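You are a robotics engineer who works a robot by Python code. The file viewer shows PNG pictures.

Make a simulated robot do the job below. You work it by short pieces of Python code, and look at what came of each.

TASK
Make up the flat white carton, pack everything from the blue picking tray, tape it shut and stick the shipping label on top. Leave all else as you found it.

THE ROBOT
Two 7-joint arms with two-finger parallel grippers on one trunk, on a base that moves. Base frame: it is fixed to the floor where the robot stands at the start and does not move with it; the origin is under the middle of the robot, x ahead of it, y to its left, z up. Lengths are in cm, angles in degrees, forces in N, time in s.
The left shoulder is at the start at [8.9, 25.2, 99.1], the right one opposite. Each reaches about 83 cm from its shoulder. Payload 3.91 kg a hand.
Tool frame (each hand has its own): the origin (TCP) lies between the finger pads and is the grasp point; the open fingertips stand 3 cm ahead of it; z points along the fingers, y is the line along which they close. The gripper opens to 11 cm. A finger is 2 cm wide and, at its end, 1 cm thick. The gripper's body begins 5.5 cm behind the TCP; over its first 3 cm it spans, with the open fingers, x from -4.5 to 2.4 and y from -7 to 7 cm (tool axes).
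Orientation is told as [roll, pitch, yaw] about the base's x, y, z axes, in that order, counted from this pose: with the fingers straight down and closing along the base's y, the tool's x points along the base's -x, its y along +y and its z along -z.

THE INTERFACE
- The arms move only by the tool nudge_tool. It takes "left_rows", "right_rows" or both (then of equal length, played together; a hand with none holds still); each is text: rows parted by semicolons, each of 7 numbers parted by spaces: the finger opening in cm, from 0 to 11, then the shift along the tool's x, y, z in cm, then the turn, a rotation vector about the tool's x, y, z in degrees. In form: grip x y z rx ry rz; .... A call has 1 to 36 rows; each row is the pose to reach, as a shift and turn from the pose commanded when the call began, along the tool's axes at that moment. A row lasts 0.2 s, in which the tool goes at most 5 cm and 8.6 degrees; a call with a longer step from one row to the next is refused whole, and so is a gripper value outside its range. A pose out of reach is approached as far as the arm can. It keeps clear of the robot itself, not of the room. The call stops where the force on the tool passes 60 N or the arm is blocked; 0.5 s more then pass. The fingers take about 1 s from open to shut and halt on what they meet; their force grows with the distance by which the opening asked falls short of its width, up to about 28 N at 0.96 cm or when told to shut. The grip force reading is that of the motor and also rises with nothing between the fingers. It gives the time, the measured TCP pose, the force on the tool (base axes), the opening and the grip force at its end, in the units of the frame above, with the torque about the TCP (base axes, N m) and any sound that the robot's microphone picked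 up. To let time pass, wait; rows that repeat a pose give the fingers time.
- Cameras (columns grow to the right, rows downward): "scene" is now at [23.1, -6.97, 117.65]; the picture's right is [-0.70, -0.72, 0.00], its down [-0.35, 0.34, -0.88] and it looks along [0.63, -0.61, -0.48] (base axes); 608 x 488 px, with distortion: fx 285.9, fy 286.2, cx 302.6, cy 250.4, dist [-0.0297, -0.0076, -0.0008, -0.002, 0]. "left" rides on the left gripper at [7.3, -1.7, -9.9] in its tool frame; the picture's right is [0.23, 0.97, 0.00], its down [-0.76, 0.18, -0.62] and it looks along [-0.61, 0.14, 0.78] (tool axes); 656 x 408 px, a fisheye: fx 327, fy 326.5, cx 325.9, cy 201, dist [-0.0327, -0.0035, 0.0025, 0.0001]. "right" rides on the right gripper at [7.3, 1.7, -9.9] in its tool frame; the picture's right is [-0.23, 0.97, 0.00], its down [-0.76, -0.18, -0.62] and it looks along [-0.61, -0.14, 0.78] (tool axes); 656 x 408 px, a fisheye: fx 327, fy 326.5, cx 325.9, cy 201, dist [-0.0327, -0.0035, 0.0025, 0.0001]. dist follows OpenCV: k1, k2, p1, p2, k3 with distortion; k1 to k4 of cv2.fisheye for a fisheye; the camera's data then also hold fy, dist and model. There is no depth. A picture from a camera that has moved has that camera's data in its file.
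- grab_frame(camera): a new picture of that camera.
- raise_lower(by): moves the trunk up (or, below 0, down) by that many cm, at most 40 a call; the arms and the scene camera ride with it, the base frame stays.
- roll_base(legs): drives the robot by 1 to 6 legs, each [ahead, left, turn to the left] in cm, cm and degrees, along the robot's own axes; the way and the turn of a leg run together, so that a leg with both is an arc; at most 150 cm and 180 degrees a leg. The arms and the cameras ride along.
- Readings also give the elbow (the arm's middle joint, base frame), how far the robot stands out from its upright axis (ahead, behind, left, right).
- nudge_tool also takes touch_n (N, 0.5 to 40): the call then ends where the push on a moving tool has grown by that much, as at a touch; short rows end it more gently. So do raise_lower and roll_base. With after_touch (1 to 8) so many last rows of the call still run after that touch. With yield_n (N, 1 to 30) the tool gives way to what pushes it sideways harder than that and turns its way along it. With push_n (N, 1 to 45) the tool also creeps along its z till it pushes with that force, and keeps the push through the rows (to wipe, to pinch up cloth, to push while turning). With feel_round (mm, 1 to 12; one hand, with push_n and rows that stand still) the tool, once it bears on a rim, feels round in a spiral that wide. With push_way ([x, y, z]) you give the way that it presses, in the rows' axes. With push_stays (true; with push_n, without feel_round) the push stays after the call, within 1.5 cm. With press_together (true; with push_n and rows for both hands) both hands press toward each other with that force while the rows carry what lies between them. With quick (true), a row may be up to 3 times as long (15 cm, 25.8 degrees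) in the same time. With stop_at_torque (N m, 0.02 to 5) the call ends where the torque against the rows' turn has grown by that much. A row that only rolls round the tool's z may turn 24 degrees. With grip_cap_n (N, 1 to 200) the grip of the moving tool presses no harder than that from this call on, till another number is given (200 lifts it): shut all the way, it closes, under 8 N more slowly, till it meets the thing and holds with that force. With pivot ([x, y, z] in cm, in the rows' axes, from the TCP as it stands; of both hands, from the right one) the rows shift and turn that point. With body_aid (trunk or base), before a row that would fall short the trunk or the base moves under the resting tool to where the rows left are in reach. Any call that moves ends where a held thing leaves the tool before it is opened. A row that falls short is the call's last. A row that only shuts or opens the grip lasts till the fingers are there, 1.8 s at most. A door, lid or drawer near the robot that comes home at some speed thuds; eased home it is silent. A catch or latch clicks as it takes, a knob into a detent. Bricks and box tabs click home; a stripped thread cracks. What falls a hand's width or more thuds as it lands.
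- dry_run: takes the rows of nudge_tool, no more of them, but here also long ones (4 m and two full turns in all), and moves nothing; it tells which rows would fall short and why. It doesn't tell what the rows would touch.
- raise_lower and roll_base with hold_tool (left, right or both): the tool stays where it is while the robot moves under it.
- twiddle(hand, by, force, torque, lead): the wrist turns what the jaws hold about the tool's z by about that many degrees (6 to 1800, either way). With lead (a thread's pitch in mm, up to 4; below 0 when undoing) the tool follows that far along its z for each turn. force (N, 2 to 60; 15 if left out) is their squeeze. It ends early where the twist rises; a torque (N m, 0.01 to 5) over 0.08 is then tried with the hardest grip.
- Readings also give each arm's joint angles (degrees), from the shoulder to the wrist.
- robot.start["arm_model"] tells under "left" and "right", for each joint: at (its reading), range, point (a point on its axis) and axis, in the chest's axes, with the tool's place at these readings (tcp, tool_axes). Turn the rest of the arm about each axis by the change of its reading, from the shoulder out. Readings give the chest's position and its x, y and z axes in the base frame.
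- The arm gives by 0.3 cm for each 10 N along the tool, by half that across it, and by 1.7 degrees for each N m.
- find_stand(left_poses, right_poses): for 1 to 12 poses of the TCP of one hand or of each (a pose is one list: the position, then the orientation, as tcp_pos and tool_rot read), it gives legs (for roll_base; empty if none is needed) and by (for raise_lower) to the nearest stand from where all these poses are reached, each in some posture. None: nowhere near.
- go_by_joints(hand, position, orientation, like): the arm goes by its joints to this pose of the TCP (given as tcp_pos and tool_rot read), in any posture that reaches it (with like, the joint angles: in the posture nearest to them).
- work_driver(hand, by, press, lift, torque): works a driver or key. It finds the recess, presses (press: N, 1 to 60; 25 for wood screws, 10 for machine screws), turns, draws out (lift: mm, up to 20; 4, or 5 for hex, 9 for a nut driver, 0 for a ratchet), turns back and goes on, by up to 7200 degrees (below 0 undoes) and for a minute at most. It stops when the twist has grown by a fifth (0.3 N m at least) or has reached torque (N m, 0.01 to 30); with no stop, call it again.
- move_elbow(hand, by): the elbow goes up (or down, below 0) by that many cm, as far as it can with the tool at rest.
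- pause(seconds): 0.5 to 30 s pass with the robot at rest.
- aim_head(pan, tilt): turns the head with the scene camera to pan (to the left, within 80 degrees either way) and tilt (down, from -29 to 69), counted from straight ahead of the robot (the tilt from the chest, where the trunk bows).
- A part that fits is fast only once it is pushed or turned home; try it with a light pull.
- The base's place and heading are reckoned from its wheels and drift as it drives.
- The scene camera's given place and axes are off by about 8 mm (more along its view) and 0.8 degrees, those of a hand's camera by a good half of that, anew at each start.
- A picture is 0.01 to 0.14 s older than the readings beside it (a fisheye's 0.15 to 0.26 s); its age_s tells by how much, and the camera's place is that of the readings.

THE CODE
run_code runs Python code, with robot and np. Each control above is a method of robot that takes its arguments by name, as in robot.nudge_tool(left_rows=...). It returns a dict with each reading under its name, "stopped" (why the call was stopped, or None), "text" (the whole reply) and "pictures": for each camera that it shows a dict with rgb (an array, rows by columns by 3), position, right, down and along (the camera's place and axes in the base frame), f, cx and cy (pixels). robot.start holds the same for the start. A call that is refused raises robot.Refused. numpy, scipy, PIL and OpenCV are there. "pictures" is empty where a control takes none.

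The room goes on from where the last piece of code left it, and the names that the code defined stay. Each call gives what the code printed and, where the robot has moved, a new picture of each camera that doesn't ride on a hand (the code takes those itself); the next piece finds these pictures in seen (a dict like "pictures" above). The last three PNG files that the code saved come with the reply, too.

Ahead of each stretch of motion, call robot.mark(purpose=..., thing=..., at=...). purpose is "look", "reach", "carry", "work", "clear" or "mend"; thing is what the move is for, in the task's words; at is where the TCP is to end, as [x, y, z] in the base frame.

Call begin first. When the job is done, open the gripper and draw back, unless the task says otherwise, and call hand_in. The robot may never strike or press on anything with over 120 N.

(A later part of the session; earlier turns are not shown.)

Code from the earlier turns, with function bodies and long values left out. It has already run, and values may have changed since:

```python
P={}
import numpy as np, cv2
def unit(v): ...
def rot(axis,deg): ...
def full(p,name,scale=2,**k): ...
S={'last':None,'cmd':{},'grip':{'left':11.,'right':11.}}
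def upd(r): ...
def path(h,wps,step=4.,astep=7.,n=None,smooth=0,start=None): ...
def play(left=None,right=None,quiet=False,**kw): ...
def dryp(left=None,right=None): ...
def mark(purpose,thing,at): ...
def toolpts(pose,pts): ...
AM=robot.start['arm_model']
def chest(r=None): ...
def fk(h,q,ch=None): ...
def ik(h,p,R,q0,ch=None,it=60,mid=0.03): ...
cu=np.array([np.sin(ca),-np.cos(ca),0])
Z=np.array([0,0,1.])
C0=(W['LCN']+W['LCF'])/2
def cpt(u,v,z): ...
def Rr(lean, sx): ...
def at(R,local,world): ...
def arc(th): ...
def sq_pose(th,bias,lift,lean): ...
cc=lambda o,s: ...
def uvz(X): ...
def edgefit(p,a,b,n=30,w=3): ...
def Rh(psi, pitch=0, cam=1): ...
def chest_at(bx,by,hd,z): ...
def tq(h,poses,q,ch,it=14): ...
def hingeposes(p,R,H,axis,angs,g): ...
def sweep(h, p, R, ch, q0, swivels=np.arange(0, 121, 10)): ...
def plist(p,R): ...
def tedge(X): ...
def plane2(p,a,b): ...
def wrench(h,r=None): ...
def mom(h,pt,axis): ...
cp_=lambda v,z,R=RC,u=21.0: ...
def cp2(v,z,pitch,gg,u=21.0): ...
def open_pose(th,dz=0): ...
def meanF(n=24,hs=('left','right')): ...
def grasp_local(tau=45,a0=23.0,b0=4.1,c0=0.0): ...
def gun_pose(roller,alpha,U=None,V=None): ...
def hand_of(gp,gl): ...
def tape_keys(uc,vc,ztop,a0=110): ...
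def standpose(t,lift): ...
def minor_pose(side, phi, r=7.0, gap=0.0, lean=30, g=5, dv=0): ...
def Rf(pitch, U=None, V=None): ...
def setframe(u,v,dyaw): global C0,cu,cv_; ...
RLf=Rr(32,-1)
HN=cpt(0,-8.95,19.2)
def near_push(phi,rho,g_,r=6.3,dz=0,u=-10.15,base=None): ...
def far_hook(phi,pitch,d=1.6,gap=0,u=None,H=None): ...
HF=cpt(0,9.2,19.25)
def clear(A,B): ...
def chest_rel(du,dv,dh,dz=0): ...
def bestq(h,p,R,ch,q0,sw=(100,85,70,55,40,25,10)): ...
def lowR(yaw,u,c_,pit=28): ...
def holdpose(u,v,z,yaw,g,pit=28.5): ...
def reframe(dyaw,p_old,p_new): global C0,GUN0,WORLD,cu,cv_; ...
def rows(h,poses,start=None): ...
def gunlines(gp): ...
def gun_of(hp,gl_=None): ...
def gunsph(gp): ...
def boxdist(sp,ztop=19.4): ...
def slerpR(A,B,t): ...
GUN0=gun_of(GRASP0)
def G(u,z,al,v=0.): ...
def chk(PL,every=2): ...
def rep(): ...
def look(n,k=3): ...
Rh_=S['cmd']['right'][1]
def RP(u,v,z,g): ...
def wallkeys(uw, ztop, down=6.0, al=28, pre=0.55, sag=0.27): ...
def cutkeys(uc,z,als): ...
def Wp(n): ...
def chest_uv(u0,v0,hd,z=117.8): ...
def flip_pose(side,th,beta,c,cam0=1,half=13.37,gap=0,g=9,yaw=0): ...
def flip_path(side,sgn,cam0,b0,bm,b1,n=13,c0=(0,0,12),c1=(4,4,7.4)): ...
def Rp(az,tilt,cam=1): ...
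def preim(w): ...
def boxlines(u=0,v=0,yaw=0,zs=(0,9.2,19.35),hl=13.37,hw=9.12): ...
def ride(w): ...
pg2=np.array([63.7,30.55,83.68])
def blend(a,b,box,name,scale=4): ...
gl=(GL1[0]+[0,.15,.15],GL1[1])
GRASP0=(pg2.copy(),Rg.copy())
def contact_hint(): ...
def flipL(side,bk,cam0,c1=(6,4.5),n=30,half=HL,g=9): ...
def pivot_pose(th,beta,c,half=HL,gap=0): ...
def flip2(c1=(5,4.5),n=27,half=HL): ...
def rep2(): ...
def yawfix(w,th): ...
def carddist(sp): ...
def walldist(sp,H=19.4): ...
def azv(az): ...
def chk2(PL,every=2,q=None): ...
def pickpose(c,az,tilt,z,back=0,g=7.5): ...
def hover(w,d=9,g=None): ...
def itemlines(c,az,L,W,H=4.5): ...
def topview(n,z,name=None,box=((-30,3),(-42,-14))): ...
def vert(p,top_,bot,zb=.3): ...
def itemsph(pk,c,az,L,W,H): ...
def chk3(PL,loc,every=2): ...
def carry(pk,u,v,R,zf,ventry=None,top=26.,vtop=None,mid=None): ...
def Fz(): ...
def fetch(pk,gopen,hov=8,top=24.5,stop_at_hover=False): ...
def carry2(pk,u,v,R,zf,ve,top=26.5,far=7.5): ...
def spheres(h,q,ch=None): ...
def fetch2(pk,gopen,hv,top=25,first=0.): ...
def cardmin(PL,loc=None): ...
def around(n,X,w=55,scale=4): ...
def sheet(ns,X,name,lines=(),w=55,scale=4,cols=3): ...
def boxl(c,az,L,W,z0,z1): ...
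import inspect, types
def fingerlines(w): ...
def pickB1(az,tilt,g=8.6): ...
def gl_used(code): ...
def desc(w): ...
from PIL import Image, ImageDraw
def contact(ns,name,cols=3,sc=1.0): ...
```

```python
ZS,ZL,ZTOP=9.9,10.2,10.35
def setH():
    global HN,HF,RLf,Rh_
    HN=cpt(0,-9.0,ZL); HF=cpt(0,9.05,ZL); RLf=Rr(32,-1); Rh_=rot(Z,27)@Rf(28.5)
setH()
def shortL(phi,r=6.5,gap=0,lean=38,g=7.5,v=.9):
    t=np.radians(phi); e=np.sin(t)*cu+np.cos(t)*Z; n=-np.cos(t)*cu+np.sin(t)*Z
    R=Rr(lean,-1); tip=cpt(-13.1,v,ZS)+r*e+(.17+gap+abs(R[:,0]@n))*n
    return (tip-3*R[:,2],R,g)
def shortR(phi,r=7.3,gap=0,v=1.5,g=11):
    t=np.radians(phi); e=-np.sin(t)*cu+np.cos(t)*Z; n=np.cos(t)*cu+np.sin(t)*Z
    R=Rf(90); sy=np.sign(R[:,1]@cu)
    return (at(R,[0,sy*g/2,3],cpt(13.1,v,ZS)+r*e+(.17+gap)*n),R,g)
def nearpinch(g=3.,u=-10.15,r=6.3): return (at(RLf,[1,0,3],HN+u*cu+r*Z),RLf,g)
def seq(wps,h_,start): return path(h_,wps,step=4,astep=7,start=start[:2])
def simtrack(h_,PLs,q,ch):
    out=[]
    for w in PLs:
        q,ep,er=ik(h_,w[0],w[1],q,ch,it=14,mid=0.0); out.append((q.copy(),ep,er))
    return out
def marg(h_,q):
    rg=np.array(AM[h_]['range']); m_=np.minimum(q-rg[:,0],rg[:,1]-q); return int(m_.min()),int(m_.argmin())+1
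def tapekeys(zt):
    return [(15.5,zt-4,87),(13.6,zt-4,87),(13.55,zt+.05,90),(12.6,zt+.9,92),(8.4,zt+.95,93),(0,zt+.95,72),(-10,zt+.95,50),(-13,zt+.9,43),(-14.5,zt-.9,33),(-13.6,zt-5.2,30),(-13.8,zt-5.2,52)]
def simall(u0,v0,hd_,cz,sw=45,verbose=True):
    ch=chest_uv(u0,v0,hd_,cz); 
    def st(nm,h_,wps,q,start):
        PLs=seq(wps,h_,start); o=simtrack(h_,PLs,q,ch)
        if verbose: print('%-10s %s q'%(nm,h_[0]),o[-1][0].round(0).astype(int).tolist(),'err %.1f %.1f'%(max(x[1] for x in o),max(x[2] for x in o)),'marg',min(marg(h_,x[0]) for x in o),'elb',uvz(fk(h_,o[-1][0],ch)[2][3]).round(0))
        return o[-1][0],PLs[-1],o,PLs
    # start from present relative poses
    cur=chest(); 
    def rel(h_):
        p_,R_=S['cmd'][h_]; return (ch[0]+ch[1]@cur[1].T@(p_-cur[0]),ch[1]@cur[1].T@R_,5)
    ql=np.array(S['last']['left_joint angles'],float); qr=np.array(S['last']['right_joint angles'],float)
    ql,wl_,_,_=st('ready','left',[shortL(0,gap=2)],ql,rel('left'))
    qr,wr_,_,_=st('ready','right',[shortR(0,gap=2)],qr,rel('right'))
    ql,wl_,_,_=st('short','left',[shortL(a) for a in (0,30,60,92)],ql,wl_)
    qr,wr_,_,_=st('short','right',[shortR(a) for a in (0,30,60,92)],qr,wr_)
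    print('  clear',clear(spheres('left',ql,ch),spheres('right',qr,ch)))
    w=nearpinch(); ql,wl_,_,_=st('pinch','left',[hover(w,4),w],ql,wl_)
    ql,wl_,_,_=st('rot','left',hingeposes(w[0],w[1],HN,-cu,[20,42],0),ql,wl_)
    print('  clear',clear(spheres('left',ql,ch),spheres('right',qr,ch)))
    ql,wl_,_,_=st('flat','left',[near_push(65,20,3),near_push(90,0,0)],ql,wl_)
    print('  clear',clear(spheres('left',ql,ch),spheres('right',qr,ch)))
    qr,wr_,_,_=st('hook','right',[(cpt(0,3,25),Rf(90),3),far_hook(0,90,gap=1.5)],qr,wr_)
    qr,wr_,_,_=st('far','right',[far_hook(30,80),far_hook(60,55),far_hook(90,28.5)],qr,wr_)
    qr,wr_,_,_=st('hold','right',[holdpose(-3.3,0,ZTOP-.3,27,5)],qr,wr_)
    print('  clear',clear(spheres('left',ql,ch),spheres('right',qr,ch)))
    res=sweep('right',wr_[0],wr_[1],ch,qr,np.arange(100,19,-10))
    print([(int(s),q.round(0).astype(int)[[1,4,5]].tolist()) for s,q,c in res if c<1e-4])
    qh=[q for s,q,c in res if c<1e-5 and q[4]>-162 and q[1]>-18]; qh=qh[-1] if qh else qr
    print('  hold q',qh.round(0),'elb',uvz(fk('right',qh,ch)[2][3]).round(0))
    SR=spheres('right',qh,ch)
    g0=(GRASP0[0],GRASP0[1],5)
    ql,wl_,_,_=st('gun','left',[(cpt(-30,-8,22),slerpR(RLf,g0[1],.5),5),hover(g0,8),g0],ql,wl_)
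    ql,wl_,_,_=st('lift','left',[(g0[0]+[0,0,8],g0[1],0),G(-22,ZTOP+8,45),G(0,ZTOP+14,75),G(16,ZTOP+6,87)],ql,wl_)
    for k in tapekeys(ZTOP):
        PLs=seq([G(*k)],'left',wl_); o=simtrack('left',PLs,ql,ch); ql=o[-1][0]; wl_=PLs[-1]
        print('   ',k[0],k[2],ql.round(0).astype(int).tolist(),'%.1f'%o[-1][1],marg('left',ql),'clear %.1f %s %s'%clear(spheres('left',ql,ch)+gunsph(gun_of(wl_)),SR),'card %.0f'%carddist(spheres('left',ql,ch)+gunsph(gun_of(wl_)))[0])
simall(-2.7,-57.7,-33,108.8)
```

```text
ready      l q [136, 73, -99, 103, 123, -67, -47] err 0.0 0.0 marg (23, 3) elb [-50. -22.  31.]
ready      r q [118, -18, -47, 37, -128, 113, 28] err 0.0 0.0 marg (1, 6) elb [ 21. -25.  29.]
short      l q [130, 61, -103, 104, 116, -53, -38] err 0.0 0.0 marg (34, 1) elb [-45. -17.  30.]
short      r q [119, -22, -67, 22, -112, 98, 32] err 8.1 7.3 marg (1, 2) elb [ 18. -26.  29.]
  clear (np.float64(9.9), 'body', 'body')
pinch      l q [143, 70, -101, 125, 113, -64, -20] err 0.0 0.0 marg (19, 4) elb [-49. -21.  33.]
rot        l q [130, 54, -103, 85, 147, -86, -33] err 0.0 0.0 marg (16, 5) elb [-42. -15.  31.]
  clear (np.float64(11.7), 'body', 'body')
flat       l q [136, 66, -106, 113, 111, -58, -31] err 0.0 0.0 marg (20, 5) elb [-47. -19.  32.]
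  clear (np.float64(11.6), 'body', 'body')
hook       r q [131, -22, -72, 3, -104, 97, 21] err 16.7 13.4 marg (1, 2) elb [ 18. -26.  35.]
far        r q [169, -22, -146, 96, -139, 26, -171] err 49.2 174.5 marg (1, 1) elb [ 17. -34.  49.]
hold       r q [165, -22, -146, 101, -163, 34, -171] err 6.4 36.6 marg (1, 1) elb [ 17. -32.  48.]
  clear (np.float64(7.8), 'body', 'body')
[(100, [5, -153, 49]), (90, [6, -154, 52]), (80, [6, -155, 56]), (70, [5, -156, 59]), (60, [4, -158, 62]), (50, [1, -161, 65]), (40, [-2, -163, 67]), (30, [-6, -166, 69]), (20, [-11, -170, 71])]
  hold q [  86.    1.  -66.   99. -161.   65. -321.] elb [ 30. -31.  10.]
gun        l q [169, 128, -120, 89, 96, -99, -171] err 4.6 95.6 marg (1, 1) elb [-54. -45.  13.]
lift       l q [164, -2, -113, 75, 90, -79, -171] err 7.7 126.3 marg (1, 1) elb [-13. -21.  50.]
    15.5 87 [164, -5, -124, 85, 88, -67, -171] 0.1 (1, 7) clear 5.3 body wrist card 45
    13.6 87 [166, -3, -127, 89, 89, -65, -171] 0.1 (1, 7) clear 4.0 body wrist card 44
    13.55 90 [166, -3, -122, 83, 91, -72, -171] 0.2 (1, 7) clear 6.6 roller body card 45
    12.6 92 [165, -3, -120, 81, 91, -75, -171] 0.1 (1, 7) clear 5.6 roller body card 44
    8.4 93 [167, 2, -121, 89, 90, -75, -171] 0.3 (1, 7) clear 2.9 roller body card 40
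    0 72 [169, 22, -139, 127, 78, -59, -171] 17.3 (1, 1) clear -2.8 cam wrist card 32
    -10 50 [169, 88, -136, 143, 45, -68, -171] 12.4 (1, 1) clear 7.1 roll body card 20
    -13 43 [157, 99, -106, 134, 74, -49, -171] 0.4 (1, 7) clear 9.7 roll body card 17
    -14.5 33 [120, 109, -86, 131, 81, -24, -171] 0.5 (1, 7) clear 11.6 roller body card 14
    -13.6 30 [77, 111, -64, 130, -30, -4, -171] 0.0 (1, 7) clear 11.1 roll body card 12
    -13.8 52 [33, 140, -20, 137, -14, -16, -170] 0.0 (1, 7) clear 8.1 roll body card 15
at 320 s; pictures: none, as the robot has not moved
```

```python
def rollpath(R_a,R_b,sgn,n=4):
    """orientations from R_a to R_b, the roll about the tool's z going the way sgn"""
    za,zb=R_a[:,2],R_b[:,2]; ax=np.cross(za,zb); th=np.degrees(np.arctan2(np.linalg.norm(ax),za@zb)); ax=unit(ax) if th>1e-3 else za
    Rm=rot(ax,th)@R_a; M=Rm.T@R_b; ro=np.degrees(np.arctan2(M[1,0],M[0,0]))
    if ro*sgn<0: ro+=360*sgn
    return [rot(ax,th*t)@R_a@rot([0,0,1.],ro*t) for t in np.linspace(0,1,n+1)[1:]],ro
def simall(u0,v0,hd_,cz,verbose=True,stand2=None,part=(1,2)):
    ch=chest_uv(u0,v0,hd_,cz); log=[]
    def st(nm,h_,wps,q,start):
        PLs=path(h_,wps,step=5,astep=10,start=start[:2]); o=simtrack(h_,PLs,q,ch)
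        s='%-6s %s %s err %.1f %.1f marg %s elb %s'%(nm,h_[0],o[-1][0].round(0).astype(int).tolist(),max(x[1] for x in o),max(x[2] for x in o),min(marg(h_,x[0]) for x in o),uvz(fk(h_,o[-1][0],ch)[2][3]).round(0))
        if verbose or max(x[1] for x in o)>.3: print(s)
        return o[-1][0],PLs[-1]
    cur=chest()
    def rel(h_,cur,ch,w):
        return (ch[0]+ch[1]@cur[1].T@(w[0]-cur[0]),ch[1]@cur[1].T@w[1],5)
    ql=np.array(S['last']['left_joint angles'],float); qr=np.array(S['last']['right_joint angles'],float)
    ql,wl_=st('ready','left',[shortL(0,gap=2)],ql,rel('left',cur,ch,S['cmd']['left']))
    qr,wr_=st('ready','right',[shortR(0,gap=2)],qr,rel('right',cur,ch,S['cmd']['right']))
    ql,wl_=st('short','left',[shortL(a) for a in (0,30,60,92)],ql,wl_)
    qr,wr_=st('short','right',[shortR(a) for a in (0,30,60,92)],qr,wr_)
    w=nearpinch(); ql,wl_=st('pinch','left',[hover(w,4),w],ql,wl_)
    ql,wl_=st('rot','left',hingeposes(w[0],w[1],HN,-cu,[20,42],0),ql,wl_)
    ql,wl_=st('flat','left',[near_push(65,20,3),near_push(90,0,0)],ql,wl_)
    qr,wr_=st('hook','right',[(cpt(0,3,25),Rf(90),3),far_hook(0,90,gap=1.5)],qr,wr_)
    qr,wr_=st('far','right',[far_hook(30,80),far_hook(60,55),far_hook(90,28.5)],qr,wr_)
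    qr,wr_=st('hold','right',[holdpose(-3.3,0,ZTOP-.3,27,5)],qr,wr_)
    print('  clear',clear(spheres('left',ql,ch),spheres('right',qr,ch)))
    if stand2 is not None:
        ch2=chest_uv(*stand2); wl_=rel('left',ch,ch2,wl_); wq=rel('right',ch,ch2,wr_); ch=ch2
        qr,wr_=st('hold2','right',[wr_],qr,wq)
    res=sweep('right',wr_[0],wr_[1],ch,qr,np.arange(100,19,-10))
    qh=[(s,q) for s,q,c in res if c<1e-5 and q[4]>-162 and q[1]>-18 and q[5]<113]; sw,qh=qh[-1] if qh else (None,qr)
    print('  hold sw',sw,'q',qh.round(0),'elb',uvz(fk('right',qh,ch)[2][3]).round(0))
    SR=spheres('right',qh,ch)
    g0=(GRASP0[0],GRASP0[1],5); hv_=hover(g0,8)
    Rs,ro=rollpath(wl_[1],g0[1],+1)
    ql,wl_=st('gun','left',[(wl_[0]+(hv_[0]-wl_[0])*t+[0,0,8*np.sin(np.pi*t)],R_,5) for t,R_ in zip((.25,.5,.75,1),Rs)]+[g0],ql,wl_)
    ql,wl_=st('lift','left',[(g0[0]+[0,0,8],g0[1],0),G(-22,ZTOP+8,45),G(0,ZTOP+14,75),G(16,ZTOP+6,87)],ql,wl_)
    for k in tapekeys(ZTOP):
        PLs=path('left',[G(*k)],step=5,astep=10,start=wl_[:2]); o=simtrack('left',PLs,ql,ch); ql=o[-1][0]; wl_=PLs[-1]
        if k[0]==0: 
            wq=RP(-3.3,-5.5,ZTOP-.3,2); qh=simtrack('right',[wq],qh,ch)[0][0]; SR=spheres('right',qh,ch)
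        print('   ',k[0],k[2],ql.round(0).astype(int).tolist(),'%.1f'%o[-1][1],marg('left',ql),'clear %.1f %s %s'%clear(spheres('left',ql,ch),SR),'card %.0f'%carddist(spheres('left',ql,ch)+gunsph(gun_of(wl_)))[0])
print('--- present stand, then step back'); simall(0.3,-45.1,-36.7,117.9,stand2=(-2.7,-57.7,-33,108.8))
print('--- one stand'); simall(-2,-53,-24,110)
```

```text
--- present stand, then step back
ready  l [133, 98, -115, 129, 110, -58, -44] err 0.0 0.0 marg (12, 4) elb [-53. -20.  35.]
ready  r [94, -7, -61, 79, -117, 114, 53] err 0.3 0.8 marg (1, 6) elb [ 31. -18.  28.]
short  l [125, 78, -122, 129, 95, -37, -26] err 0.0 0.0 marg (12, 4) elb [-47. -10.  38.]
short  r [89, -19, -69, 66, -123, 104, 55] err 0.0 0.0 marg (1, 6) elb [ 23. -18.  26.]
pinch  l [137, 92, -117, 143, 92, -57, -10] err 6.3 8.7 marg (1, 4) elb [-51. -17.  37.]
rot    l [127, 73, -121, 115, 140, -67, -35] err 2.0 2.8 marg (1, 4) elb [-46.  -8.  39.]
flat   l [131, 83, -126, 137, 88, -46, -19] err 0.0 0.0 marg (6, 4) elb [-49. -13.  37.]
hook   r [114, -22, -73, 13, -108, 94, 29] err 9.8 8.5 marg (1, 2) elb [ 23. -16.  38.]
far    r [106, -10, -113, 105, -163, 87, 110] err 4.2 3.8 marg (1, 2) elb [ 30. -16.  32.]
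hold   r [121, -10, -125, 111, -163, 60, 117] err 2.2 7.9 marg (1, 5) elb [ 30. -16.  40.]
  clear (np.float64(7.2), 'body', 'body')
hold2  r [138, -2, -120, 99, -156, 40, 106] err 1.4 5.3 marg (1, 5) elb [ 30. -27.  37.]
  hold sw 50 q [  86.    1.  -66.   99. -161.   65.   39.] elb [ 30. -31.  10.]
gun    l [169, 128, -120, 89, 96, -99, -171] err 4.6 95.6 marg (1, 1) elb [-54. -45.  13.]
lift   l [164, -2, -113, 75, 90, -79, -171] err 6.9 126.2 marg (1, 1) elb [-13. -21.  50.]
    15.5 87 [164, -5, -124, 85, 88, -67, -171] 0.1 (1, 7) clear 5.3 body wrist card 45
    13.6 87 [166, -3, -127, 89, 89, -65, -171] 0.1 (1, 7) clear 4.0 body wrist card 44
    13.55 90 [166, -4, -122, 83, 92, -71, -171] 0.3 (1, 7) clear 7.2 body wrist card 45
    12.6 92 [165, -3, -120, 81, 91, -75, -171] 0.1 (1, 7) clear 7.8 body wrist card 44
    8.4 93 [167, 2, -121, 89, 90, -74, -171] 0.3 (1, 7) clear 6.2 body wrist card 40
    0 72 [169, 22, -139, 127, 78, -59, -171] 17.3 (1, 1) clear -2.8 cam cam card 32
    -10 50 [169, 87, -138, 143, 45, -70, -171] 13.9 (1, 1) clear 14.6 cam body card 20
    -13 43 [156, 99, -106, 134, 74, -49, -171] 0.3 (1, 7) clear 21.8 body body card 17
    -14.5 33 [120, 109, -86, 131, 80, -23, -171] 0.5 (1, 7) clear 23.8 body body card 14
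    -13.6 30 [77, 111, -64, 130, -30, -4, -171] 0.0 (1, 7) clear 21.5 cam body card 12
    -13.8 52 [33, 140, -20, 137, -14, -16, -170] 0.0 (1, 7) clear 16.5 cam body card 15
--- one stand
ready  l [130, 64, -96, 106, 121, -64, -45] err 0.0 0.0 marg (24, 3) elb [-51. -21.  32.]
ready  r [113, 8, -62, 75, -103, 114, 54] err 0.2 0.6 marg (1, 6) elb [ 31. -17.  27.]
short  l [125, 51, -100, 106, 113, -51, -35] err 0.0 0.0 marg (37, 4) elb [-46. -16.  31.]
short  r [109, -4, -68, 67, -109, 106, 57] err 0.0 0.0 marg (1, 6) elb [ 24. -17.  24.]
pinch  l [138, 60, -99, 127, 111, -59, -17] err 0.0 0.0 marg (17, 4) elb [-50. -20.  35.]
rot    l [125, 45, -99, 88, 146, -84, -32] err 0.0 0.0 marg (18, 5) elb [-43. -14.  31.]
flat   l [131, 55, -104, 115, 109, -54, -28] err 0.0 0.0 marg (23, 5) elb [-48. -17.  33.]
hook   r [129, -22, -67, 3, -109, 99, 22] err 5.0 4.1 marg (1, 2) elb [ 14. -19.  35.]
far    r [169, -22, -146, 111, -134, 39, -171] err 53.8 178.2 marg (1, 1) elb [ 13. -27.  51.]
hold   r [169, -22, -146, 117, -163, 45, -171] err 1.2 27.6 marg (1, 1) elb [ 13. -27.  51.]
  clear (np.float64(5.0), 'body', 'body')
  hold sw 90 q [ 112.   17.  -97.  117. -161.   65. -278.] elb [ 36. -19.  25.]
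gun    l [169, 124, -132, 95, 98, -94, -171] err 6.5 96.0 marg (1, 1) elb [-56. -47.  15.]
lift   l [164, -11, -107, 74, 90, -79, -171] err 6.6 123.0 marg (1, 1) elb [-13. -20.  51.]
    15.5 87 [163, -14, -118, 84, 88, -67, -171] 0.1 (1, 7) clear 1.1 body fore9 card 45
    13.6 87 [166, -12, -120, 89, 89, -65, -171] 0.1 (1, 7) clear 0.8 body fore9 card 44
    13.55 90 [165, -12, -116, 82, 92, -71, -171] 0.3 (1, 7) clear 3.7 body fore9 card 45
    12.6 92 [164, -12, -114, 81, 91, -75, -171] 0.1 (1, 7) clear 4.3 body fore9 card 44
    8.4 93 [166, -6, -114, 89, 90, -74, -171] 0.2 (1, 7) clear 4.3 body fore9 card 40
    0 72 [169, 14, -132, 125, 80, -55, -171] 13.4 (1, 1) clear -0.0 cam cam card 32
    -10 50 [169, 51, -146, 143, 59, -43, -171] 17.8 (1, 1) clear 8.2 cam body card 20
    -13 43 [169, 92, -135, 143, 48, -49, -171] 7.0 (1, 1) clear 21.6 body body card 17
    -14.5 33 [137, 100, -104, 134, 73, -26, -171] 0.4 (1, 7) clear 25.8 body body card 14
    -13.6 30 [50, 105, -40, 133, -29, -8, -171] 0.0 (1, 7) clear 23.7 cam body card 12
    -13.8 52 [21, 142, -7, 139, -13, -20, -170] 0.0 (2, 7) clear 18.7 cam body card 15
at 320 s; pictures: none, as the robot has not moved
```

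```python
def feas(h_,w,ch,q0,sws=np.arange(120,9,-15)):
    res=sweep(h_,w[0],w[1],ch,q0,sws); out=[]
    for s,q,c in res:
        q=q.copy(); q[6]=(q[6]+180)%360-180
        if c<1e-5 and marg(h_,q)[0]>=2: out.append((int(s),marg(h_,q)[0],q))
    return out
def fs(o): return ' '.join('%d:%d'%(s,m) for s,m,q in o)+('  q4 %.0f'%o[0][2][3] if o else '')
qr0=np.array([115,30,-80,90,-90,90,60.]); qrh=np.array([110,15,-95,110,-160,65,60.])
def feasall(u0,v0,hd_,cz):
    ch=chest_uv(u0,v0,hd_,cz); print('== stand',u0,v0,hd_,cz)
    for nm,w,q in (('ready',shortR(0,gap=2),qr0),('short',shortR(92),qr0),('lift',(cpt(0,3,23),Rf(75),3),qr0),('hook',far_hook(0,65,gap=1.5),qr0),('far30',far_hook(30,60),qr0),('far60',far_hook(60,45),qrh),('far90',far_hook(90,28.5),qrh),('hold',holdpose(-3.3,0,ZTOP-.3,27,5),qrh),('back',RP(-3.3,-5.5,ZTOP-.3,2),qrh)):
        print('  %-6s'%nm,fs(feas('right',w,ch,q)))
feasall(-2.4,-58.9,-15,108.8)
feasall(-2,-53,-24,110)
feasall(-2,-53,-27,116)
feasall(-2.7,-57.7,-33,108.8)
feasall(.3,-45.1,-36.7,117.9)
```

```text
== stand -2.4 -58.9 -15 108.8
  ready  120:22 105:24 90:15 75:6  q4 70
  short  120:27 105:29 90:21 75:13 60:5  q4 63
  lift   120:22 105:29 90:21 75:12 60:4  q4 68
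  hook   120:24 105:26 90:26 75:25 60:20 45:15 30:4  q4 53
  far30  120:23 105:32 90:29 75:20 60:12 45:6  q4 81
  far60  120:25 105:36 90:28 75:20 60:12  q4 101
  far90  120:18 105:12 90:5  q4 111
  hold   120:4 105:6 90:5 75:4  q4 115
  back   120:3 105:3 90:2  q4 125
== stand -2 -53 -24 110
  ready  120:24 105:25 90:16 75:7  q4 75
  short  120:18 105:20 90:21 75:14 60:5  q4 67
  lift   120:21 105:23 90:21 75:12 60:3  q4 73
  hook   120:16 105:18 90:18 75:17 60:14 45:10 30:3  q4 59
  far30  120:24 105:26 90:27 75:19 60:11 45:5  q4 84
  far60  120:27 105:30 90:27 75:18 60:10  q4 103
  far90  120:18 105:11 90:3  q4 112
  hold   120:3 105:3 90:3  q4 117
  back   120:2  q4 126
== stand -2 -53 -27 116
  ready  120:26 105:29 90:21 75:12 60:4  q4 70
  short  120:11 105:14 90:15 75:14 60:12 45:7 30:2  q4 58
  lift   120:16 105:18 90:18 75:17 60:11 45:4  q4 69
  hook   120:10 105:12 90:12 75:12 60:9 45:6 30:2  q4 51
  far30  120:19 105:21 90:22 75:21 60:18 45:12  q4 79
  far60  120:21 105:25 90:24 75:15 60:6  q4 97
  far90  120:11 105:4  q4 104
  hold   
  back   
== stand -2.7 -57.7 -33 108.8
  ready  120:9 105:10 90:10 75:9 60:5  q4 37
  short  
  lift   
  hook   
  far30  120:7 105:9 90:9 75:8 60:5  q4 57
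  far60  120:15 105:17 90:18 75:17 60:12  q4 83
  far90  120:15 105:13 90:6  q4 95
  hold   120:8 105:10 90:10 75:8 60:5 45:2  q4 99
  back   120:5 105:6 90:6 75:4 60:2  q4 111
== stand 0.3 -45.1 -36.7 117.9
  ready  120:18 105:20 90:21 75:13 60:4  q4 79
  short  120:2 105:5 90:6 75:6 60:4  q4 66
  lift   120:7 105:9 90:9 75:8 60:5  q4 76
  hook   120:2 105:4 90:5 75:4 60:2  q4 62
  far30  120:8 105:11 90:12 75:11 60:9 45:5  q4 85
  far60  120:9 105:13 90:15 75:13 60:3  q4 101
  far90  120:5 105:3  q4 105
  hold   
  back
at 320 s; pictures: none, as the robot has not moved
```

```python
def tapesim(u0,v0,hd_,cz,yaws=(27,),verbose=True,pit=28.5):
    ch=chest_uv(u0,v0,hd_,cz); print('== stand',u0,v0,hd_,cz)
    w=near_push(90,0,0); ql,_,_=ik('left',w[0],w[1],np.array([131,55,-104,115,109,-54,-28.]),ch); wl_=w
    def st(nm,wps):
        nonlocal ql,wl_
        PLs=path('left',wps,step=5,astep=10,start=wl_[:2]); o=simtrack('left',PLs,ql,ch); ql=o[-1][0]; wl_=PLs[-1]
        if verbose: print('  %-6s %s err %.1f %.1f marg %s elb %s'%(nm,ql.round(0).astype(int).tolist(),max(x[1] for x in o),max(x[2] for x in o),min(marg('left',x[0]) for x in o),uvz(fk('left',ql,ch)[2][3]).round(0)))
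        return spheres('left',ql,ch)
    g0=(GRASP0[0],GRASP0[1],5); hv_=hover(g0,8); Rs,ro=rollpath(wl_[1],g0[1],-1)
    st('gun',[(wl_[0]+(hv_[0]-wl_[0])*t+[0,0,8*np.sin(np.pi*t)],R_,5) for t,R_ in zip((.25,.5,.75,1),Rs)]+[g0])
    st('lift',[(g0[0]+[0,0,8],g0[1],0),G(-22,ZTOP+8,45)])
    SL=[st('over',[G(0,ZTOP+14,75)])]; st('over',[G(16,ZTOP+6,87)])
    for k in tapekeys(ZTOP): SL.append(st('%.1f'%k[0],[G(*k)]))
    for yaw in yaws:
        o=feas('right',holdpose(-3.3,0,ZTOP-.3,yaw,5,pit),ch,qrh,np.arange(110,19,-15))
        print('  yaw',yaw,[(s,m,float(min(clear(x,spheres('right',q,ch))[0] for x in SL[:6]))) for s,m,q in o])
tapesim(-2.7,-57.7,-33,108.8,(27,))
tapesim(-2,-53,-24,110,(10,20,27,35,45))
```

```text
== stand -2.7 -57.7 -33 108.8
  gun    [99, 109, -96, 84, 145, -68, 76] err 0.0 0.0 marg (18, 5) elb [-58. -40.  31.]
  lift   [111, 106, -52, 120, 102, -51, 59] err 0.0 0.0 marg (21, 5) elb [-57. -39.  31.]
  over   [136, 30, -56, 103, 61, -113, 81] err 0.0 0.0 marg (1, 6) elb [-29. -11.  38.]
  over   [136, -1, -72, 74, 50, -107, 81] err 0.0 0.0 marg (2, 6) elb [-11. -14.  38.]
  15.5   [126, 3, -78, 85, 45, -105, 90] err 0.0 0.0 marg (8, 6) elb [-13. -12.  32.]
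  13.6   [126, 6, -77, 89, 45, -106, 91] err 0.0 0.0 marg (8, 6) elb [-15. -11.  32.]
  13.6   [131, 2, -76, 83, 48, -108, 85] err 0.0 0.0 marg (7, 6) elb [-13. -12.  35.]
  12.6   [132, 2, -76, 81, 49, -109, 83] err 0.0 0.0 marg (6, 6) elb [-13. -13.  35.]
  8.4    [131, 8, -76, 90, 50, -111, 84] err 0.0 0.0 marg (3, 6) elb [-16. -11.  35.]
  0.0    [122, 40, -61, 122, 54, -104, 93] err 0.0 0.0 marg (3, 6) elb [-35. -11.  30.]
  -10.0  [99, 87, -45, 135, 68, -61, 91] err 0.0 0.0 marg (9, 4) elb [-55. -29.  28.]
  -13.0  [94, 102, -50, 133, 75, -38, 87] err 0.0 0.0 marg (9, 4) elb [-57. -36.  32.]
  -14.5  [90, 112, -63, 131, 85, -13, 77] err 0.0 0.0 marg (11, 4) elb [-57. -41.  34.]
  -13.6  [99, 109, -81, 130, 62, -7, 93] err 0.0 0.0 marg (13, 4) elb [-58. -40.  31.]
  -13.8  [105, 96, -64, 137, 62, -48, 90] err 0.0 0.0 marg (7, 4) elb [-56. -33.  29.]
  yaw 27 [(110, 10, -1.4), (95, 10, -0.6), (80, 9, 0.6), (65, 6, 2.2), (50, 3, 3.9)]
== stand -2 -53 -24 110
  gun    [97, 102, -93, 88, 141, -66, 79] err 0.0 0.0 marg (23, 5) elb [-59. -41.  31.]
  lift   [116, 96, -57, 124, 98, -52, 64] err 0.0 0.0 marg (19, 4) elb [-59. -38.  31.]
  over   [142, 25, -65, 105, 69, -104, 89] err 0.0 0.0 marg (10, 6) elb [-33. -12.  42.]
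  over   [142, -10, -80, 73, 60, -101, 88] err 0.0 0.0 marg (10, 6) elb [-13. -14.  42.]
  15.5   [133, -7, -87, 84, 55, -98, 97] err 0.0 0.0 marg (13, 2) elb [-14. -12.  37.]
  13.6   [133, -4, -86, 88, 55, -99, 98] err 0.0 0.0 marg (15, 6) elb [-16. -11.  37.]
  13.6   [137, -7, -84, 82, 58, -101, 92] err 0.0 0.0 marg (14, 6) elb [-14. -13.  39.]
  12.6   [138, -8, -84, 81, 59, -102, 90] err 0.0 0.0 marg (12, 6) elb [-14. -13.  40.]
  8.4    [138, -1, -84, 89, 60, -104, 91] err 0.0 0.0 marg (10, 6) elb [-17. -12.  40.]
  0.0    [131, 33, -74, 123, 59, -96, 102] err 0.0 0.0 marg (11, 6) elb [-37. -11.  36.]
  -10.0  [114, 77, -63, 138, 64, -61, 96] err 0.0 0.0 marg (6, 4) elb [-56. -27.  30.]
  -13.0  [109, 90, -65, 137, 70, -43, 90] err 0.0 0.0 marg (6, 4) elb [-58. -34.  30.]
  -14.5  [102, 100, -73, 134, 74, -20, 84] err 0.0 0.0 marg (8, 4) elb [-59. -40.  31.]
  -13.6  [103, 99, -85, 133, 51, -11, 102] err 0.0 0.0 marg (10, 4) elb [-59. -39.  30.]
  -13.8  [109, 85, -71, 139, 57, -51, 94] err 0.0 0.0 marg (4, 4) elb [-57. -31.  29.]
  yaw 10 [(110, 10, -3.8), (95, 4, -2.4)]
  yaw 20 [(110, 6, -4.1), (95, 3, -2.7)]
  yaw 27 [(110, 3, -4.9), (95, 3, -3.0)]
  yaw 35 [(95, 4, -3.4), (80, 6, -1.5), (65, 5, 0.4), (50, 4, 2.3)]
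  yaw 45 [(95, 10, -3.9), (80, 15, -2.0), (65, 17, -0.1), (50, 17, 1.6), (35, 15, 2.1), (20, 11, 2.2)]
at 320 s; pictures: none, as the robot has not moved
```

```python
import time
def score(u0,v0,hd_,cz,holds=((27,-3.3),(33,-4),(40,-5))):
    ch=chest_uv(u0,v0,hd_,cz)
    a=[feas('right',w,ch,qr0,[100]) for w in (shortR(92),far_hook(0,65,gap=1.5))]
    s='%s %s %s %s | '%(u0,v0,hd_,cz)+' '.join(fs(x) for x in a)
    ql=np.array([133,-4,-86,88,55,-99,98.]); SL=[]; mg=[]
    for k in [(15.5,ZTOP-4,87)]+tapekeys(ZTOP)[1:]:
        w=G(*k)
        for _ in range(2): ql,ep,er=ik('left',w[0],w[1],ql,ch,it=25,mid=0.0)
        SL.append(spheres('left',ql,ch)); mg.append((marg('left',ql),round(ep,1)))
    s+=' | L %s e%.1f |'%(min(mg)[0],max(m_[1] for m_ in mg))
    for yaw,uh in holds:
        o=feas('right',holdpose(uh,0,ZTOP-.3,yaw,5),ch,qrh,[80,60,45,30])
        c=[(s_,m_,)+min(clear(x,spheres('right',q,ch)) for x in SL[:5]) for s_,m_,q in o if m_>=4]
        if c: b=max(c,key=lambda x:x[2]); s+=' y%d: sw%d m%d c%.1f %s/%s;'%((yaw,)+b)
    print(s)
t0=time.time()
for st_ in [(-2,-53,-28,108),(-2,-53,-28,112),(2,-53,-26,108),(-6,-53,-26,108),(-2,-55,-26,106),(2,-52,-30,108),(-2,-51,-31,108),(-2,-55,-22,106)]: score(*st_)
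print(time.time()-t0)
```

```text
-2 -53 -28 108 | 100:14  q4 61 100:11  q4 51 | L (1, 4) e0.0 | y27: sw80 m5 c-0.3 cam/fore9; y33: sw60 m6 c1.6 cam/fore9; y40: sw30 m7 c4.0 cam/wrist;
-2 -53 -28 112 | 100:14  q4 59 100:11  q4 51 | L (2, 4) e0.0 | y40: sw30 m6 c4.0 cam/wrist;
2 -53 -26 108 | 100:11  q4 57 100:7  q4 46 | L (5, 4) e0.0 | y27: sw80 m4 c-0.6 cam/fore9; y33: sw80 m7 c-1.2 cam/fore9; y40: sw45 m6 c2.6 cam/fore9;
-6 -53 -26 108 | 100:24  q4 70 100:21  q4 62 | L (2, 4) e0.0 | y27: sw80 m6 c-0.2 cam/fore9; y33: sw45 m6 c3.8 cam/fore9; y40: sw30 m11 c4.0 cam/wrist;
-2 -55 -26 106 | 100:15  q4 57 100:11  q4 45 | L (7, 4) e0.0 | y27: sw60 m4 c2.4 cam/fore9; y33: sw45 m5 c3.7 cam/fore9; y40: sw30 m8 c4.0 cam/wrist;
2 -52 -30 108 | 100:5  q4 53  | L (1, 4) e0.0 | y27: sw80 m4 c-0.6 cam/fore9; y33: sw80 m7 c-1.1 cam/fore9; y40: sw45 m7 c2.6 cam/fore9;
-2 -51 -31 108 | 100:12  q4 63 100:9  q4 54 | L (1, 4) e3.5 | y27: sw80 m5 c-0.4 cam/fore9; y33: sw60 m5 c1.6 cam/fore9; y40: sw30 m6 c4.0 cam/wrist;
-2 -55 -22 106 | 100:22  q4 65 100:19  q4 54 | L (10, 4) e0.0 | y27: sw80 m8 c-0.2 cam/fore9; y33: sw45 m4 c3.7 cam/fore9; y40: sw30 m7 c4.0 cam/wrist;
4.706597089767456
at 320 s; pictures: none, as the robot has not moved
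```

```python
print(S['last']['text'][-1500:])
STAND=(-3,-55,-24.5,107.5)
score(*STAND,holds=((33,-4),(37,-4.5)))
chT=chest_uv(*STAND); cur=chest()
print(cur[0],cur[1].round(3)); print(chT[0],chT[1].round(3))
def preimg(w,chT,cur): return (cur[0]+cur[1]@chT[1].T@(w[0]-chT[0]),cur[1]@chT[1].T@w[1],w[2])
rL=preimg(shortL(0,gap=2.),chT,cur); rR=preimg(shortR(0,gap=2.),chT,cur)
print(desc(rL)); print(desc(rR))
for sw in (45,35):
    for s,m,q in feas('right',holdpose(-4.5,0,ZTOP-.3,37,5),chT,qrh,[sw]): print(s,m,q.round(0),[(n,uvz(p).round(0).tolist()) for n,p,r in spheres('right',q,chT) if n in ('elbow','fore9','fore18')])
```

```text
clock: 320.3
left_tcp_pos: [62.36, -14.98, 85.06]
left_tool_rot: [-0.2, 31.9, -105.7]
left_force: [-0.2, -0.1, 0.1]
left_wrist_torque: [-0.01, -0.02, 0.01]
left_width: 6.77
left_grip_force: 10.0
left_joint angles: [117.3, 32.5, -125.4, 109.7, 86.9, -89.2, 8.1]
left_elbow: [67.86, -0.06, 117.83]
right_tcp_pos: [53.86, -44.63, 92.34]
right_tool_rot: [-0.1, 65.7, -104.6]
right_force: [0.0, 0.0, -0.4]
right_wrist_torque: [0.07, 0.01, 0.01]
right_width: 8.97
right_grip_force: 0.0
right_joint angles: [62.8, 11.6, -28.0, 75.2, -86.6, 95.0, -74.0]
right_elbow: [20.27, -53.45, 93.95]
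left joints allow a turn about the tool's z of: [180.0, -160.0]
trunk travel left (down, up): [-43.4, 8.0]
robot x, y, heading: [15.97, -12.16, -36.7]
stands out: [62.5, 28.0, 48.6, 37.8]
chest position: [18.54, -14.15, 118.25]
chest axes: [[0.7375, -0.552, -0.3891], [0.5992, 0.8006, 0.0001], [0.3115, -0.2332, 0.9212]]
head pan, tilt: [-3.0, 50.1]
stops so far: 1
stopped in row 5 (left hand): the force on the tool changed by as much as was asked; the commanded pose now lies on the row's line, as far along as the tool got
-3 -55 -24.5 107.5 | 100:19  q4 61 100:16  q4 51 | L (7, 4) e0.0 | y33: sw45 m5 c3.6 cam/fore9; y37: sw30 m5 c4.1 cam/wrist;
[ 18.54 -14.15 118.25] [[ 0.74  0.6   0.31]
 [-0.55  0.8  -0.23]
 [-0.39  0.    0.92]]
[ 12.56  -8.8  107.5 ] [[ 0.78  0.41  0.47]
 [-0.36  0.91 -0.21]
 [-0.52  0.    0.86]]
tcp [-2.9 11.  36.2]  x [-0.74  0.25 -0.63] y [0.21 0.97 0.14] z [ 0.64 -0.03 -0.77] g 7.5
tcp [24.1  5.5 38.3]  x [0.21 0.97 0.14] y [ 0.98 -0.21  0.02] z [ 0.05  0.13 -0.99] g 11
45 9 [  80.   11.  -57.  113. -155.   69.   30.] [('fore9', [14.0, -18.0, 17.0]), ('fore18', [21.0, -22.0, 13.0]), ('elbow', [31.0, -26.0, 6.0])]
35 7 [  74.    6.  -50.  113. -157.   72.   21.] [('fore9', [13.0, -19.0, 16.0]), ('fore18', [19.0, -23.0, 11.0]), ('elbow', [28.0, -28.0, 3.0])]
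at 320 s; pictures: none, as the robot has not moved
```

```python
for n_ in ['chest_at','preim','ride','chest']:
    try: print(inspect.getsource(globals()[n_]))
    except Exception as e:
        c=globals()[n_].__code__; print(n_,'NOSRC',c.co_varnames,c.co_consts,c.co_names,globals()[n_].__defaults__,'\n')
for z_ in (100,107.5,112,117.8,118.25,125): 
    c=chest_at(0,0,0,z_); print(z_,c[0].round(1),np.degrees(np.arcsin(-c[1][2,0])).round(1))
print(robot.start['text'][:1800])
```

```text
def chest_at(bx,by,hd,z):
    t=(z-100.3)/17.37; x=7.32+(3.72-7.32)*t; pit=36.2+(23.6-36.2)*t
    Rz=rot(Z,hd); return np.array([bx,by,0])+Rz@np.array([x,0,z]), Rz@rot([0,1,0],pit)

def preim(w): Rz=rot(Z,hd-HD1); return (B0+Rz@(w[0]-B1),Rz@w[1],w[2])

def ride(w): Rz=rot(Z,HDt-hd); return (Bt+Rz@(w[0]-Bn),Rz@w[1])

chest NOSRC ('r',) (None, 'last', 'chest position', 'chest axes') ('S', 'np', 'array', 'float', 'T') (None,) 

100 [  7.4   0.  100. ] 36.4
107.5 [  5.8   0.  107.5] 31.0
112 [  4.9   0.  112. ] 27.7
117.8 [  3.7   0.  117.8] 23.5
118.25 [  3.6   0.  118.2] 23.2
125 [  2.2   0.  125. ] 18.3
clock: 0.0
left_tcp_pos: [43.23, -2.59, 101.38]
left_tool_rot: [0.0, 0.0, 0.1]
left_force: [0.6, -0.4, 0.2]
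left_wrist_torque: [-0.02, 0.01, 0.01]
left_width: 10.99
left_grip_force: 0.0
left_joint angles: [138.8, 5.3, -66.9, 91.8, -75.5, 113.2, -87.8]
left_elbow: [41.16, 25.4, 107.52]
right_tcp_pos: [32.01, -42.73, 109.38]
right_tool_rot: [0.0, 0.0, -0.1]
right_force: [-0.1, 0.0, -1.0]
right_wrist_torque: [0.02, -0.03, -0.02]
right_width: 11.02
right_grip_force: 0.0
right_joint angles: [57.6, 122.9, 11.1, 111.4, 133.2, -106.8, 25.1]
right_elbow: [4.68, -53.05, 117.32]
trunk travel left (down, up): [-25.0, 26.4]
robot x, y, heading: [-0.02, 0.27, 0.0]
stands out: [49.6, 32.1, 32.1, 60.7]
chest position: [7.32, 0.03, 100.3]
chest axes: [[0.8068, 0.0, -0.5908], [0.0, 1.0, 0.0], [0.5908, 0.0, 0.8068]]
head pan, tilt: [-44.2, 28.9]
at 320 s; pictures: none, as the robot has not moved
```

```python
bx,by,bh=S['last']['robot x, y, heading']
Bn=np.array([bx,by,0.]); Bt=cpt(STAND[0],STAND[1],0); Bt[2]=0; HDt=STAND[2]; DZ=cur[0][2]-STAND[3]
def pre(w): Rz=rot(Z,bh-HDt); return (Bn+Rz@(w[0]-Bt)+[0,0,DZ],Rz@w[1],w[2])
rL=pre(shortL(0,gap=2.)); rR=pre(shortR(0,gap=2.))
print(desc(rL)); print(desc(rR))
pL,RL_=S['cmd']['left']; pR,RR_=S['cmd']['right']
p1=pL+[0,0,1.5]+.3*cu
wl=[(cpt(-7,.4,14),RL_,7.8),(cpt(-5,1,24),slerpR(RL_,rL[1],.12),7.8),(cpt(-3.8,5,29),slerpR(RL_,rL[1],.55),7.5),rL]
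PLl=[(p1,RL_,7.8)]+path('left',wl,step=4,astep=7,smooth=1,start=(p1,RL_))
PLl=[(a,b,max(c,7.5)) for a,b,c in PLl]
PLr=path('right',[(cpt(24,1.5,21),slerpR(RR_,rR[1],.4),10),rR],n=len(PLl),smooth=1)
chk2(PLl,1)
def trk(h_,PL_,every=2):
    q=np.array(S['last'][h_+'_joint angles'],float)
    for i,w in enumerate(PL_):
        q,ep,er=ik(h_,w[0],w[1],q,it=16,mid=0.0); sp=spheres(h_,q)+[('tip',toolpts(w,[[0,y,2.3]])[0],1.2) for y in (-w[2]/2-.5,w[2]/2+.5)]
        if i%every==0 or i==len(PL_)-1: print(i,uvz(w[0]).round(0),q.round(0).astype(int).tolist(),'%.1f'%ep,'box %.1f %s %s'%walldist(sp))
    return q
trk('right',PLr)
dryp(left=PLl,right=PLr)
```

```text
tcp [-2.4 12.7 29.5]  x [-0.77  0.17 -0.62] y [0.21 0.98 0.  ] z [ 0.6  -0.13 -0.79] g 7.5
tcp [24.7  7.4 31. ]  x [0.21 0.98 0.  ] y [ 0.98 -0.21  0.  ] z [ 0.  0. -1.] g 11
0 [-9.  0.  7.] [119, 32, -124, 111, 89, -91, 9] 0.0 elb z 119 card 16.9 elbow box 0.7 cam L
1 [-8.  0. 10.] [123, 33, -122, 112, 93, -94, 9] 0.0 elb z 121 card 18.0 elbow box 1.3 body far
2 [-7.  0. 14.] [126, 33, -120, 113, 97, -97, 8] 0.0 elb z 123 card 19.4 elbow box 1.2 body far
3 [-6.  1. 18.] [130, 34, -117, 114, 100, -98, 6] 0.0 elb z 125 card 20.8 elbow box 2.6 tip far
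4 [-6.  1. 21.] [134, 36, -113, 114, 104, -99, 4] 0.0 elb z 126 card 22.1 elbow box 2.3 tip far
5 [-5.  1. 24.] [136, 38, -111, 114, 106, -99, 1] 0.0 elb z 127 card 23.0 elbow box 2.5 tip far
6 [-5.  2. 25.] [137, 41, -108, 114, 106, -97, -3] 0.0 elb z 127 card 23.2 elbow box 3.1 tip far
7 [-4.  3. 27.] [137, 45, -106, 113, 107, -93, -7] 0.0 elb z 127 card 23.3 elbow box 3.6 tip far
8 [-4.  4. 28.] [137, 48, -103, 112, 108, -90, -11] 0.0 elb z 127 card 23.3 elbow box 4.5 tip far
9 [-4.  5. 29.] [136, 51, -101, 111, 109, -87, -16] 0.0 elb z 126 card 23.2 elbow box 5.3 tip far
10 [-4.  6. 29.] [134, 53, -99, 109, 110, -83, -21] 0.0 elb z 125 card 22.9 elbow box 6.0 tip far
11 [-3.  8. 29.] [132, 55, -98, 106, 112, -79, -26] 0.0 elb z 124 card 21.6 cam box 6.7 tip far
12 [-3.  9. 29.] [129, 57, -96, 103, 115, -75, -33] 0.0 elb z 123 card 19.6 cam box 7.4 tip far
13 [-3. 11. 29.] [126, 58, -94, 100, 118, -71, -39] 0.0 elb z 122 card 17.9 cam box 7.0 tip far
14 [-2. 13. 30.] [123, 58, -92, 96, 123, -68, -46] 0.0 elb z 121 card 16.4 cam box 7.0 tip far
0 [22.  0. 14.] [63, 13, -28, 80, -89, 93, -64] 0.0 box 5.3 tip R
2 [23.  1. 17.] [65, 16, -29, 89, -95, 90, -43] 0.0 box 5.0 tip R
4 [24.  1. 20.] [69, 17, -31, 94, -102, 92, -23] 0.0 box 4.8 tip R
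6 [24.  2. 22.] [75, 16, -34, 95, -108, 96, -5] 0.0 box 4.9 tip R
8 [24.  3. 24.] [82, 13, -37, 92, -114, 103, 10] 0.0 box 5.6 tip R
10 [24.  5. 27.] [90, 9, -41, 85, -117, 110, 23] 0.0 box 6.7 tip R
12 [25.  6. 29.] [99, 6, -47, 75, -116, 114, 34] 0.1 box 8.1 tip R
14 [25.  7. 31.] [111, 2, -60, 60, -108, 114, 43] 0.2 box 9.5 tip R
15 of 15 rows: every row is in reach
at 320 s; pictures: scene
```

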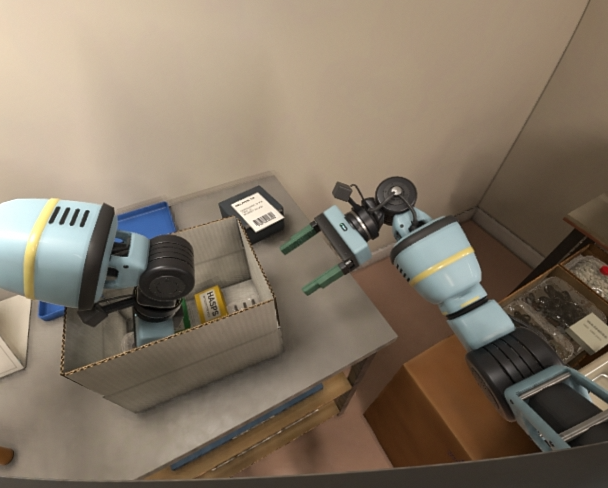

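```python
mark('clear','last bag of hooks',rL[0])
play(left=[(pL,RL_,7.8)],quiet=True)
look(209)
mark('reach','short top flaps of the carton',rL[0])
play(left=PLl,right=PLr)
look(210); full(P['s210'],'a.png',scale=2); full(P['l209'],'b.png',scale=1); full(P['l210'],'c.png',scale=2)
```

```text
t 324.5 stopped: None
  left [72.4, -24.66, 109.35] [-0.2, -38.2, -117.9] F [-0.2, 0.8, 0.5] T [0.0, -0.01, 0.01] w 7.47 g 0.0 
     q [123.4, 58.2, -92.6, 95.6, 123.4, -68.5, -47.3] elb [66.78, 14.04, 120.89]
  right [60.25, -49.37, 110.76] [0.2, -0.1, 152.7] F [0.5, -0.3, -0.1] T [-0.01, -0.01, -0.03] w 10.98 g 0.0 
     q [115.7, 4.6, -69.5, 59.9, -98.2, 109.5, 44.9] elb [31.66, -55.49, 120.37]
  > left joints allow a turn about the tool's z of: [130.0, -240.0]
  > right joints allow a turn about the tool's z of: [120.0, -210.0]
  > stops so far: 1
at 325 s; pictures: scene, a.png, b.png, c.png
```

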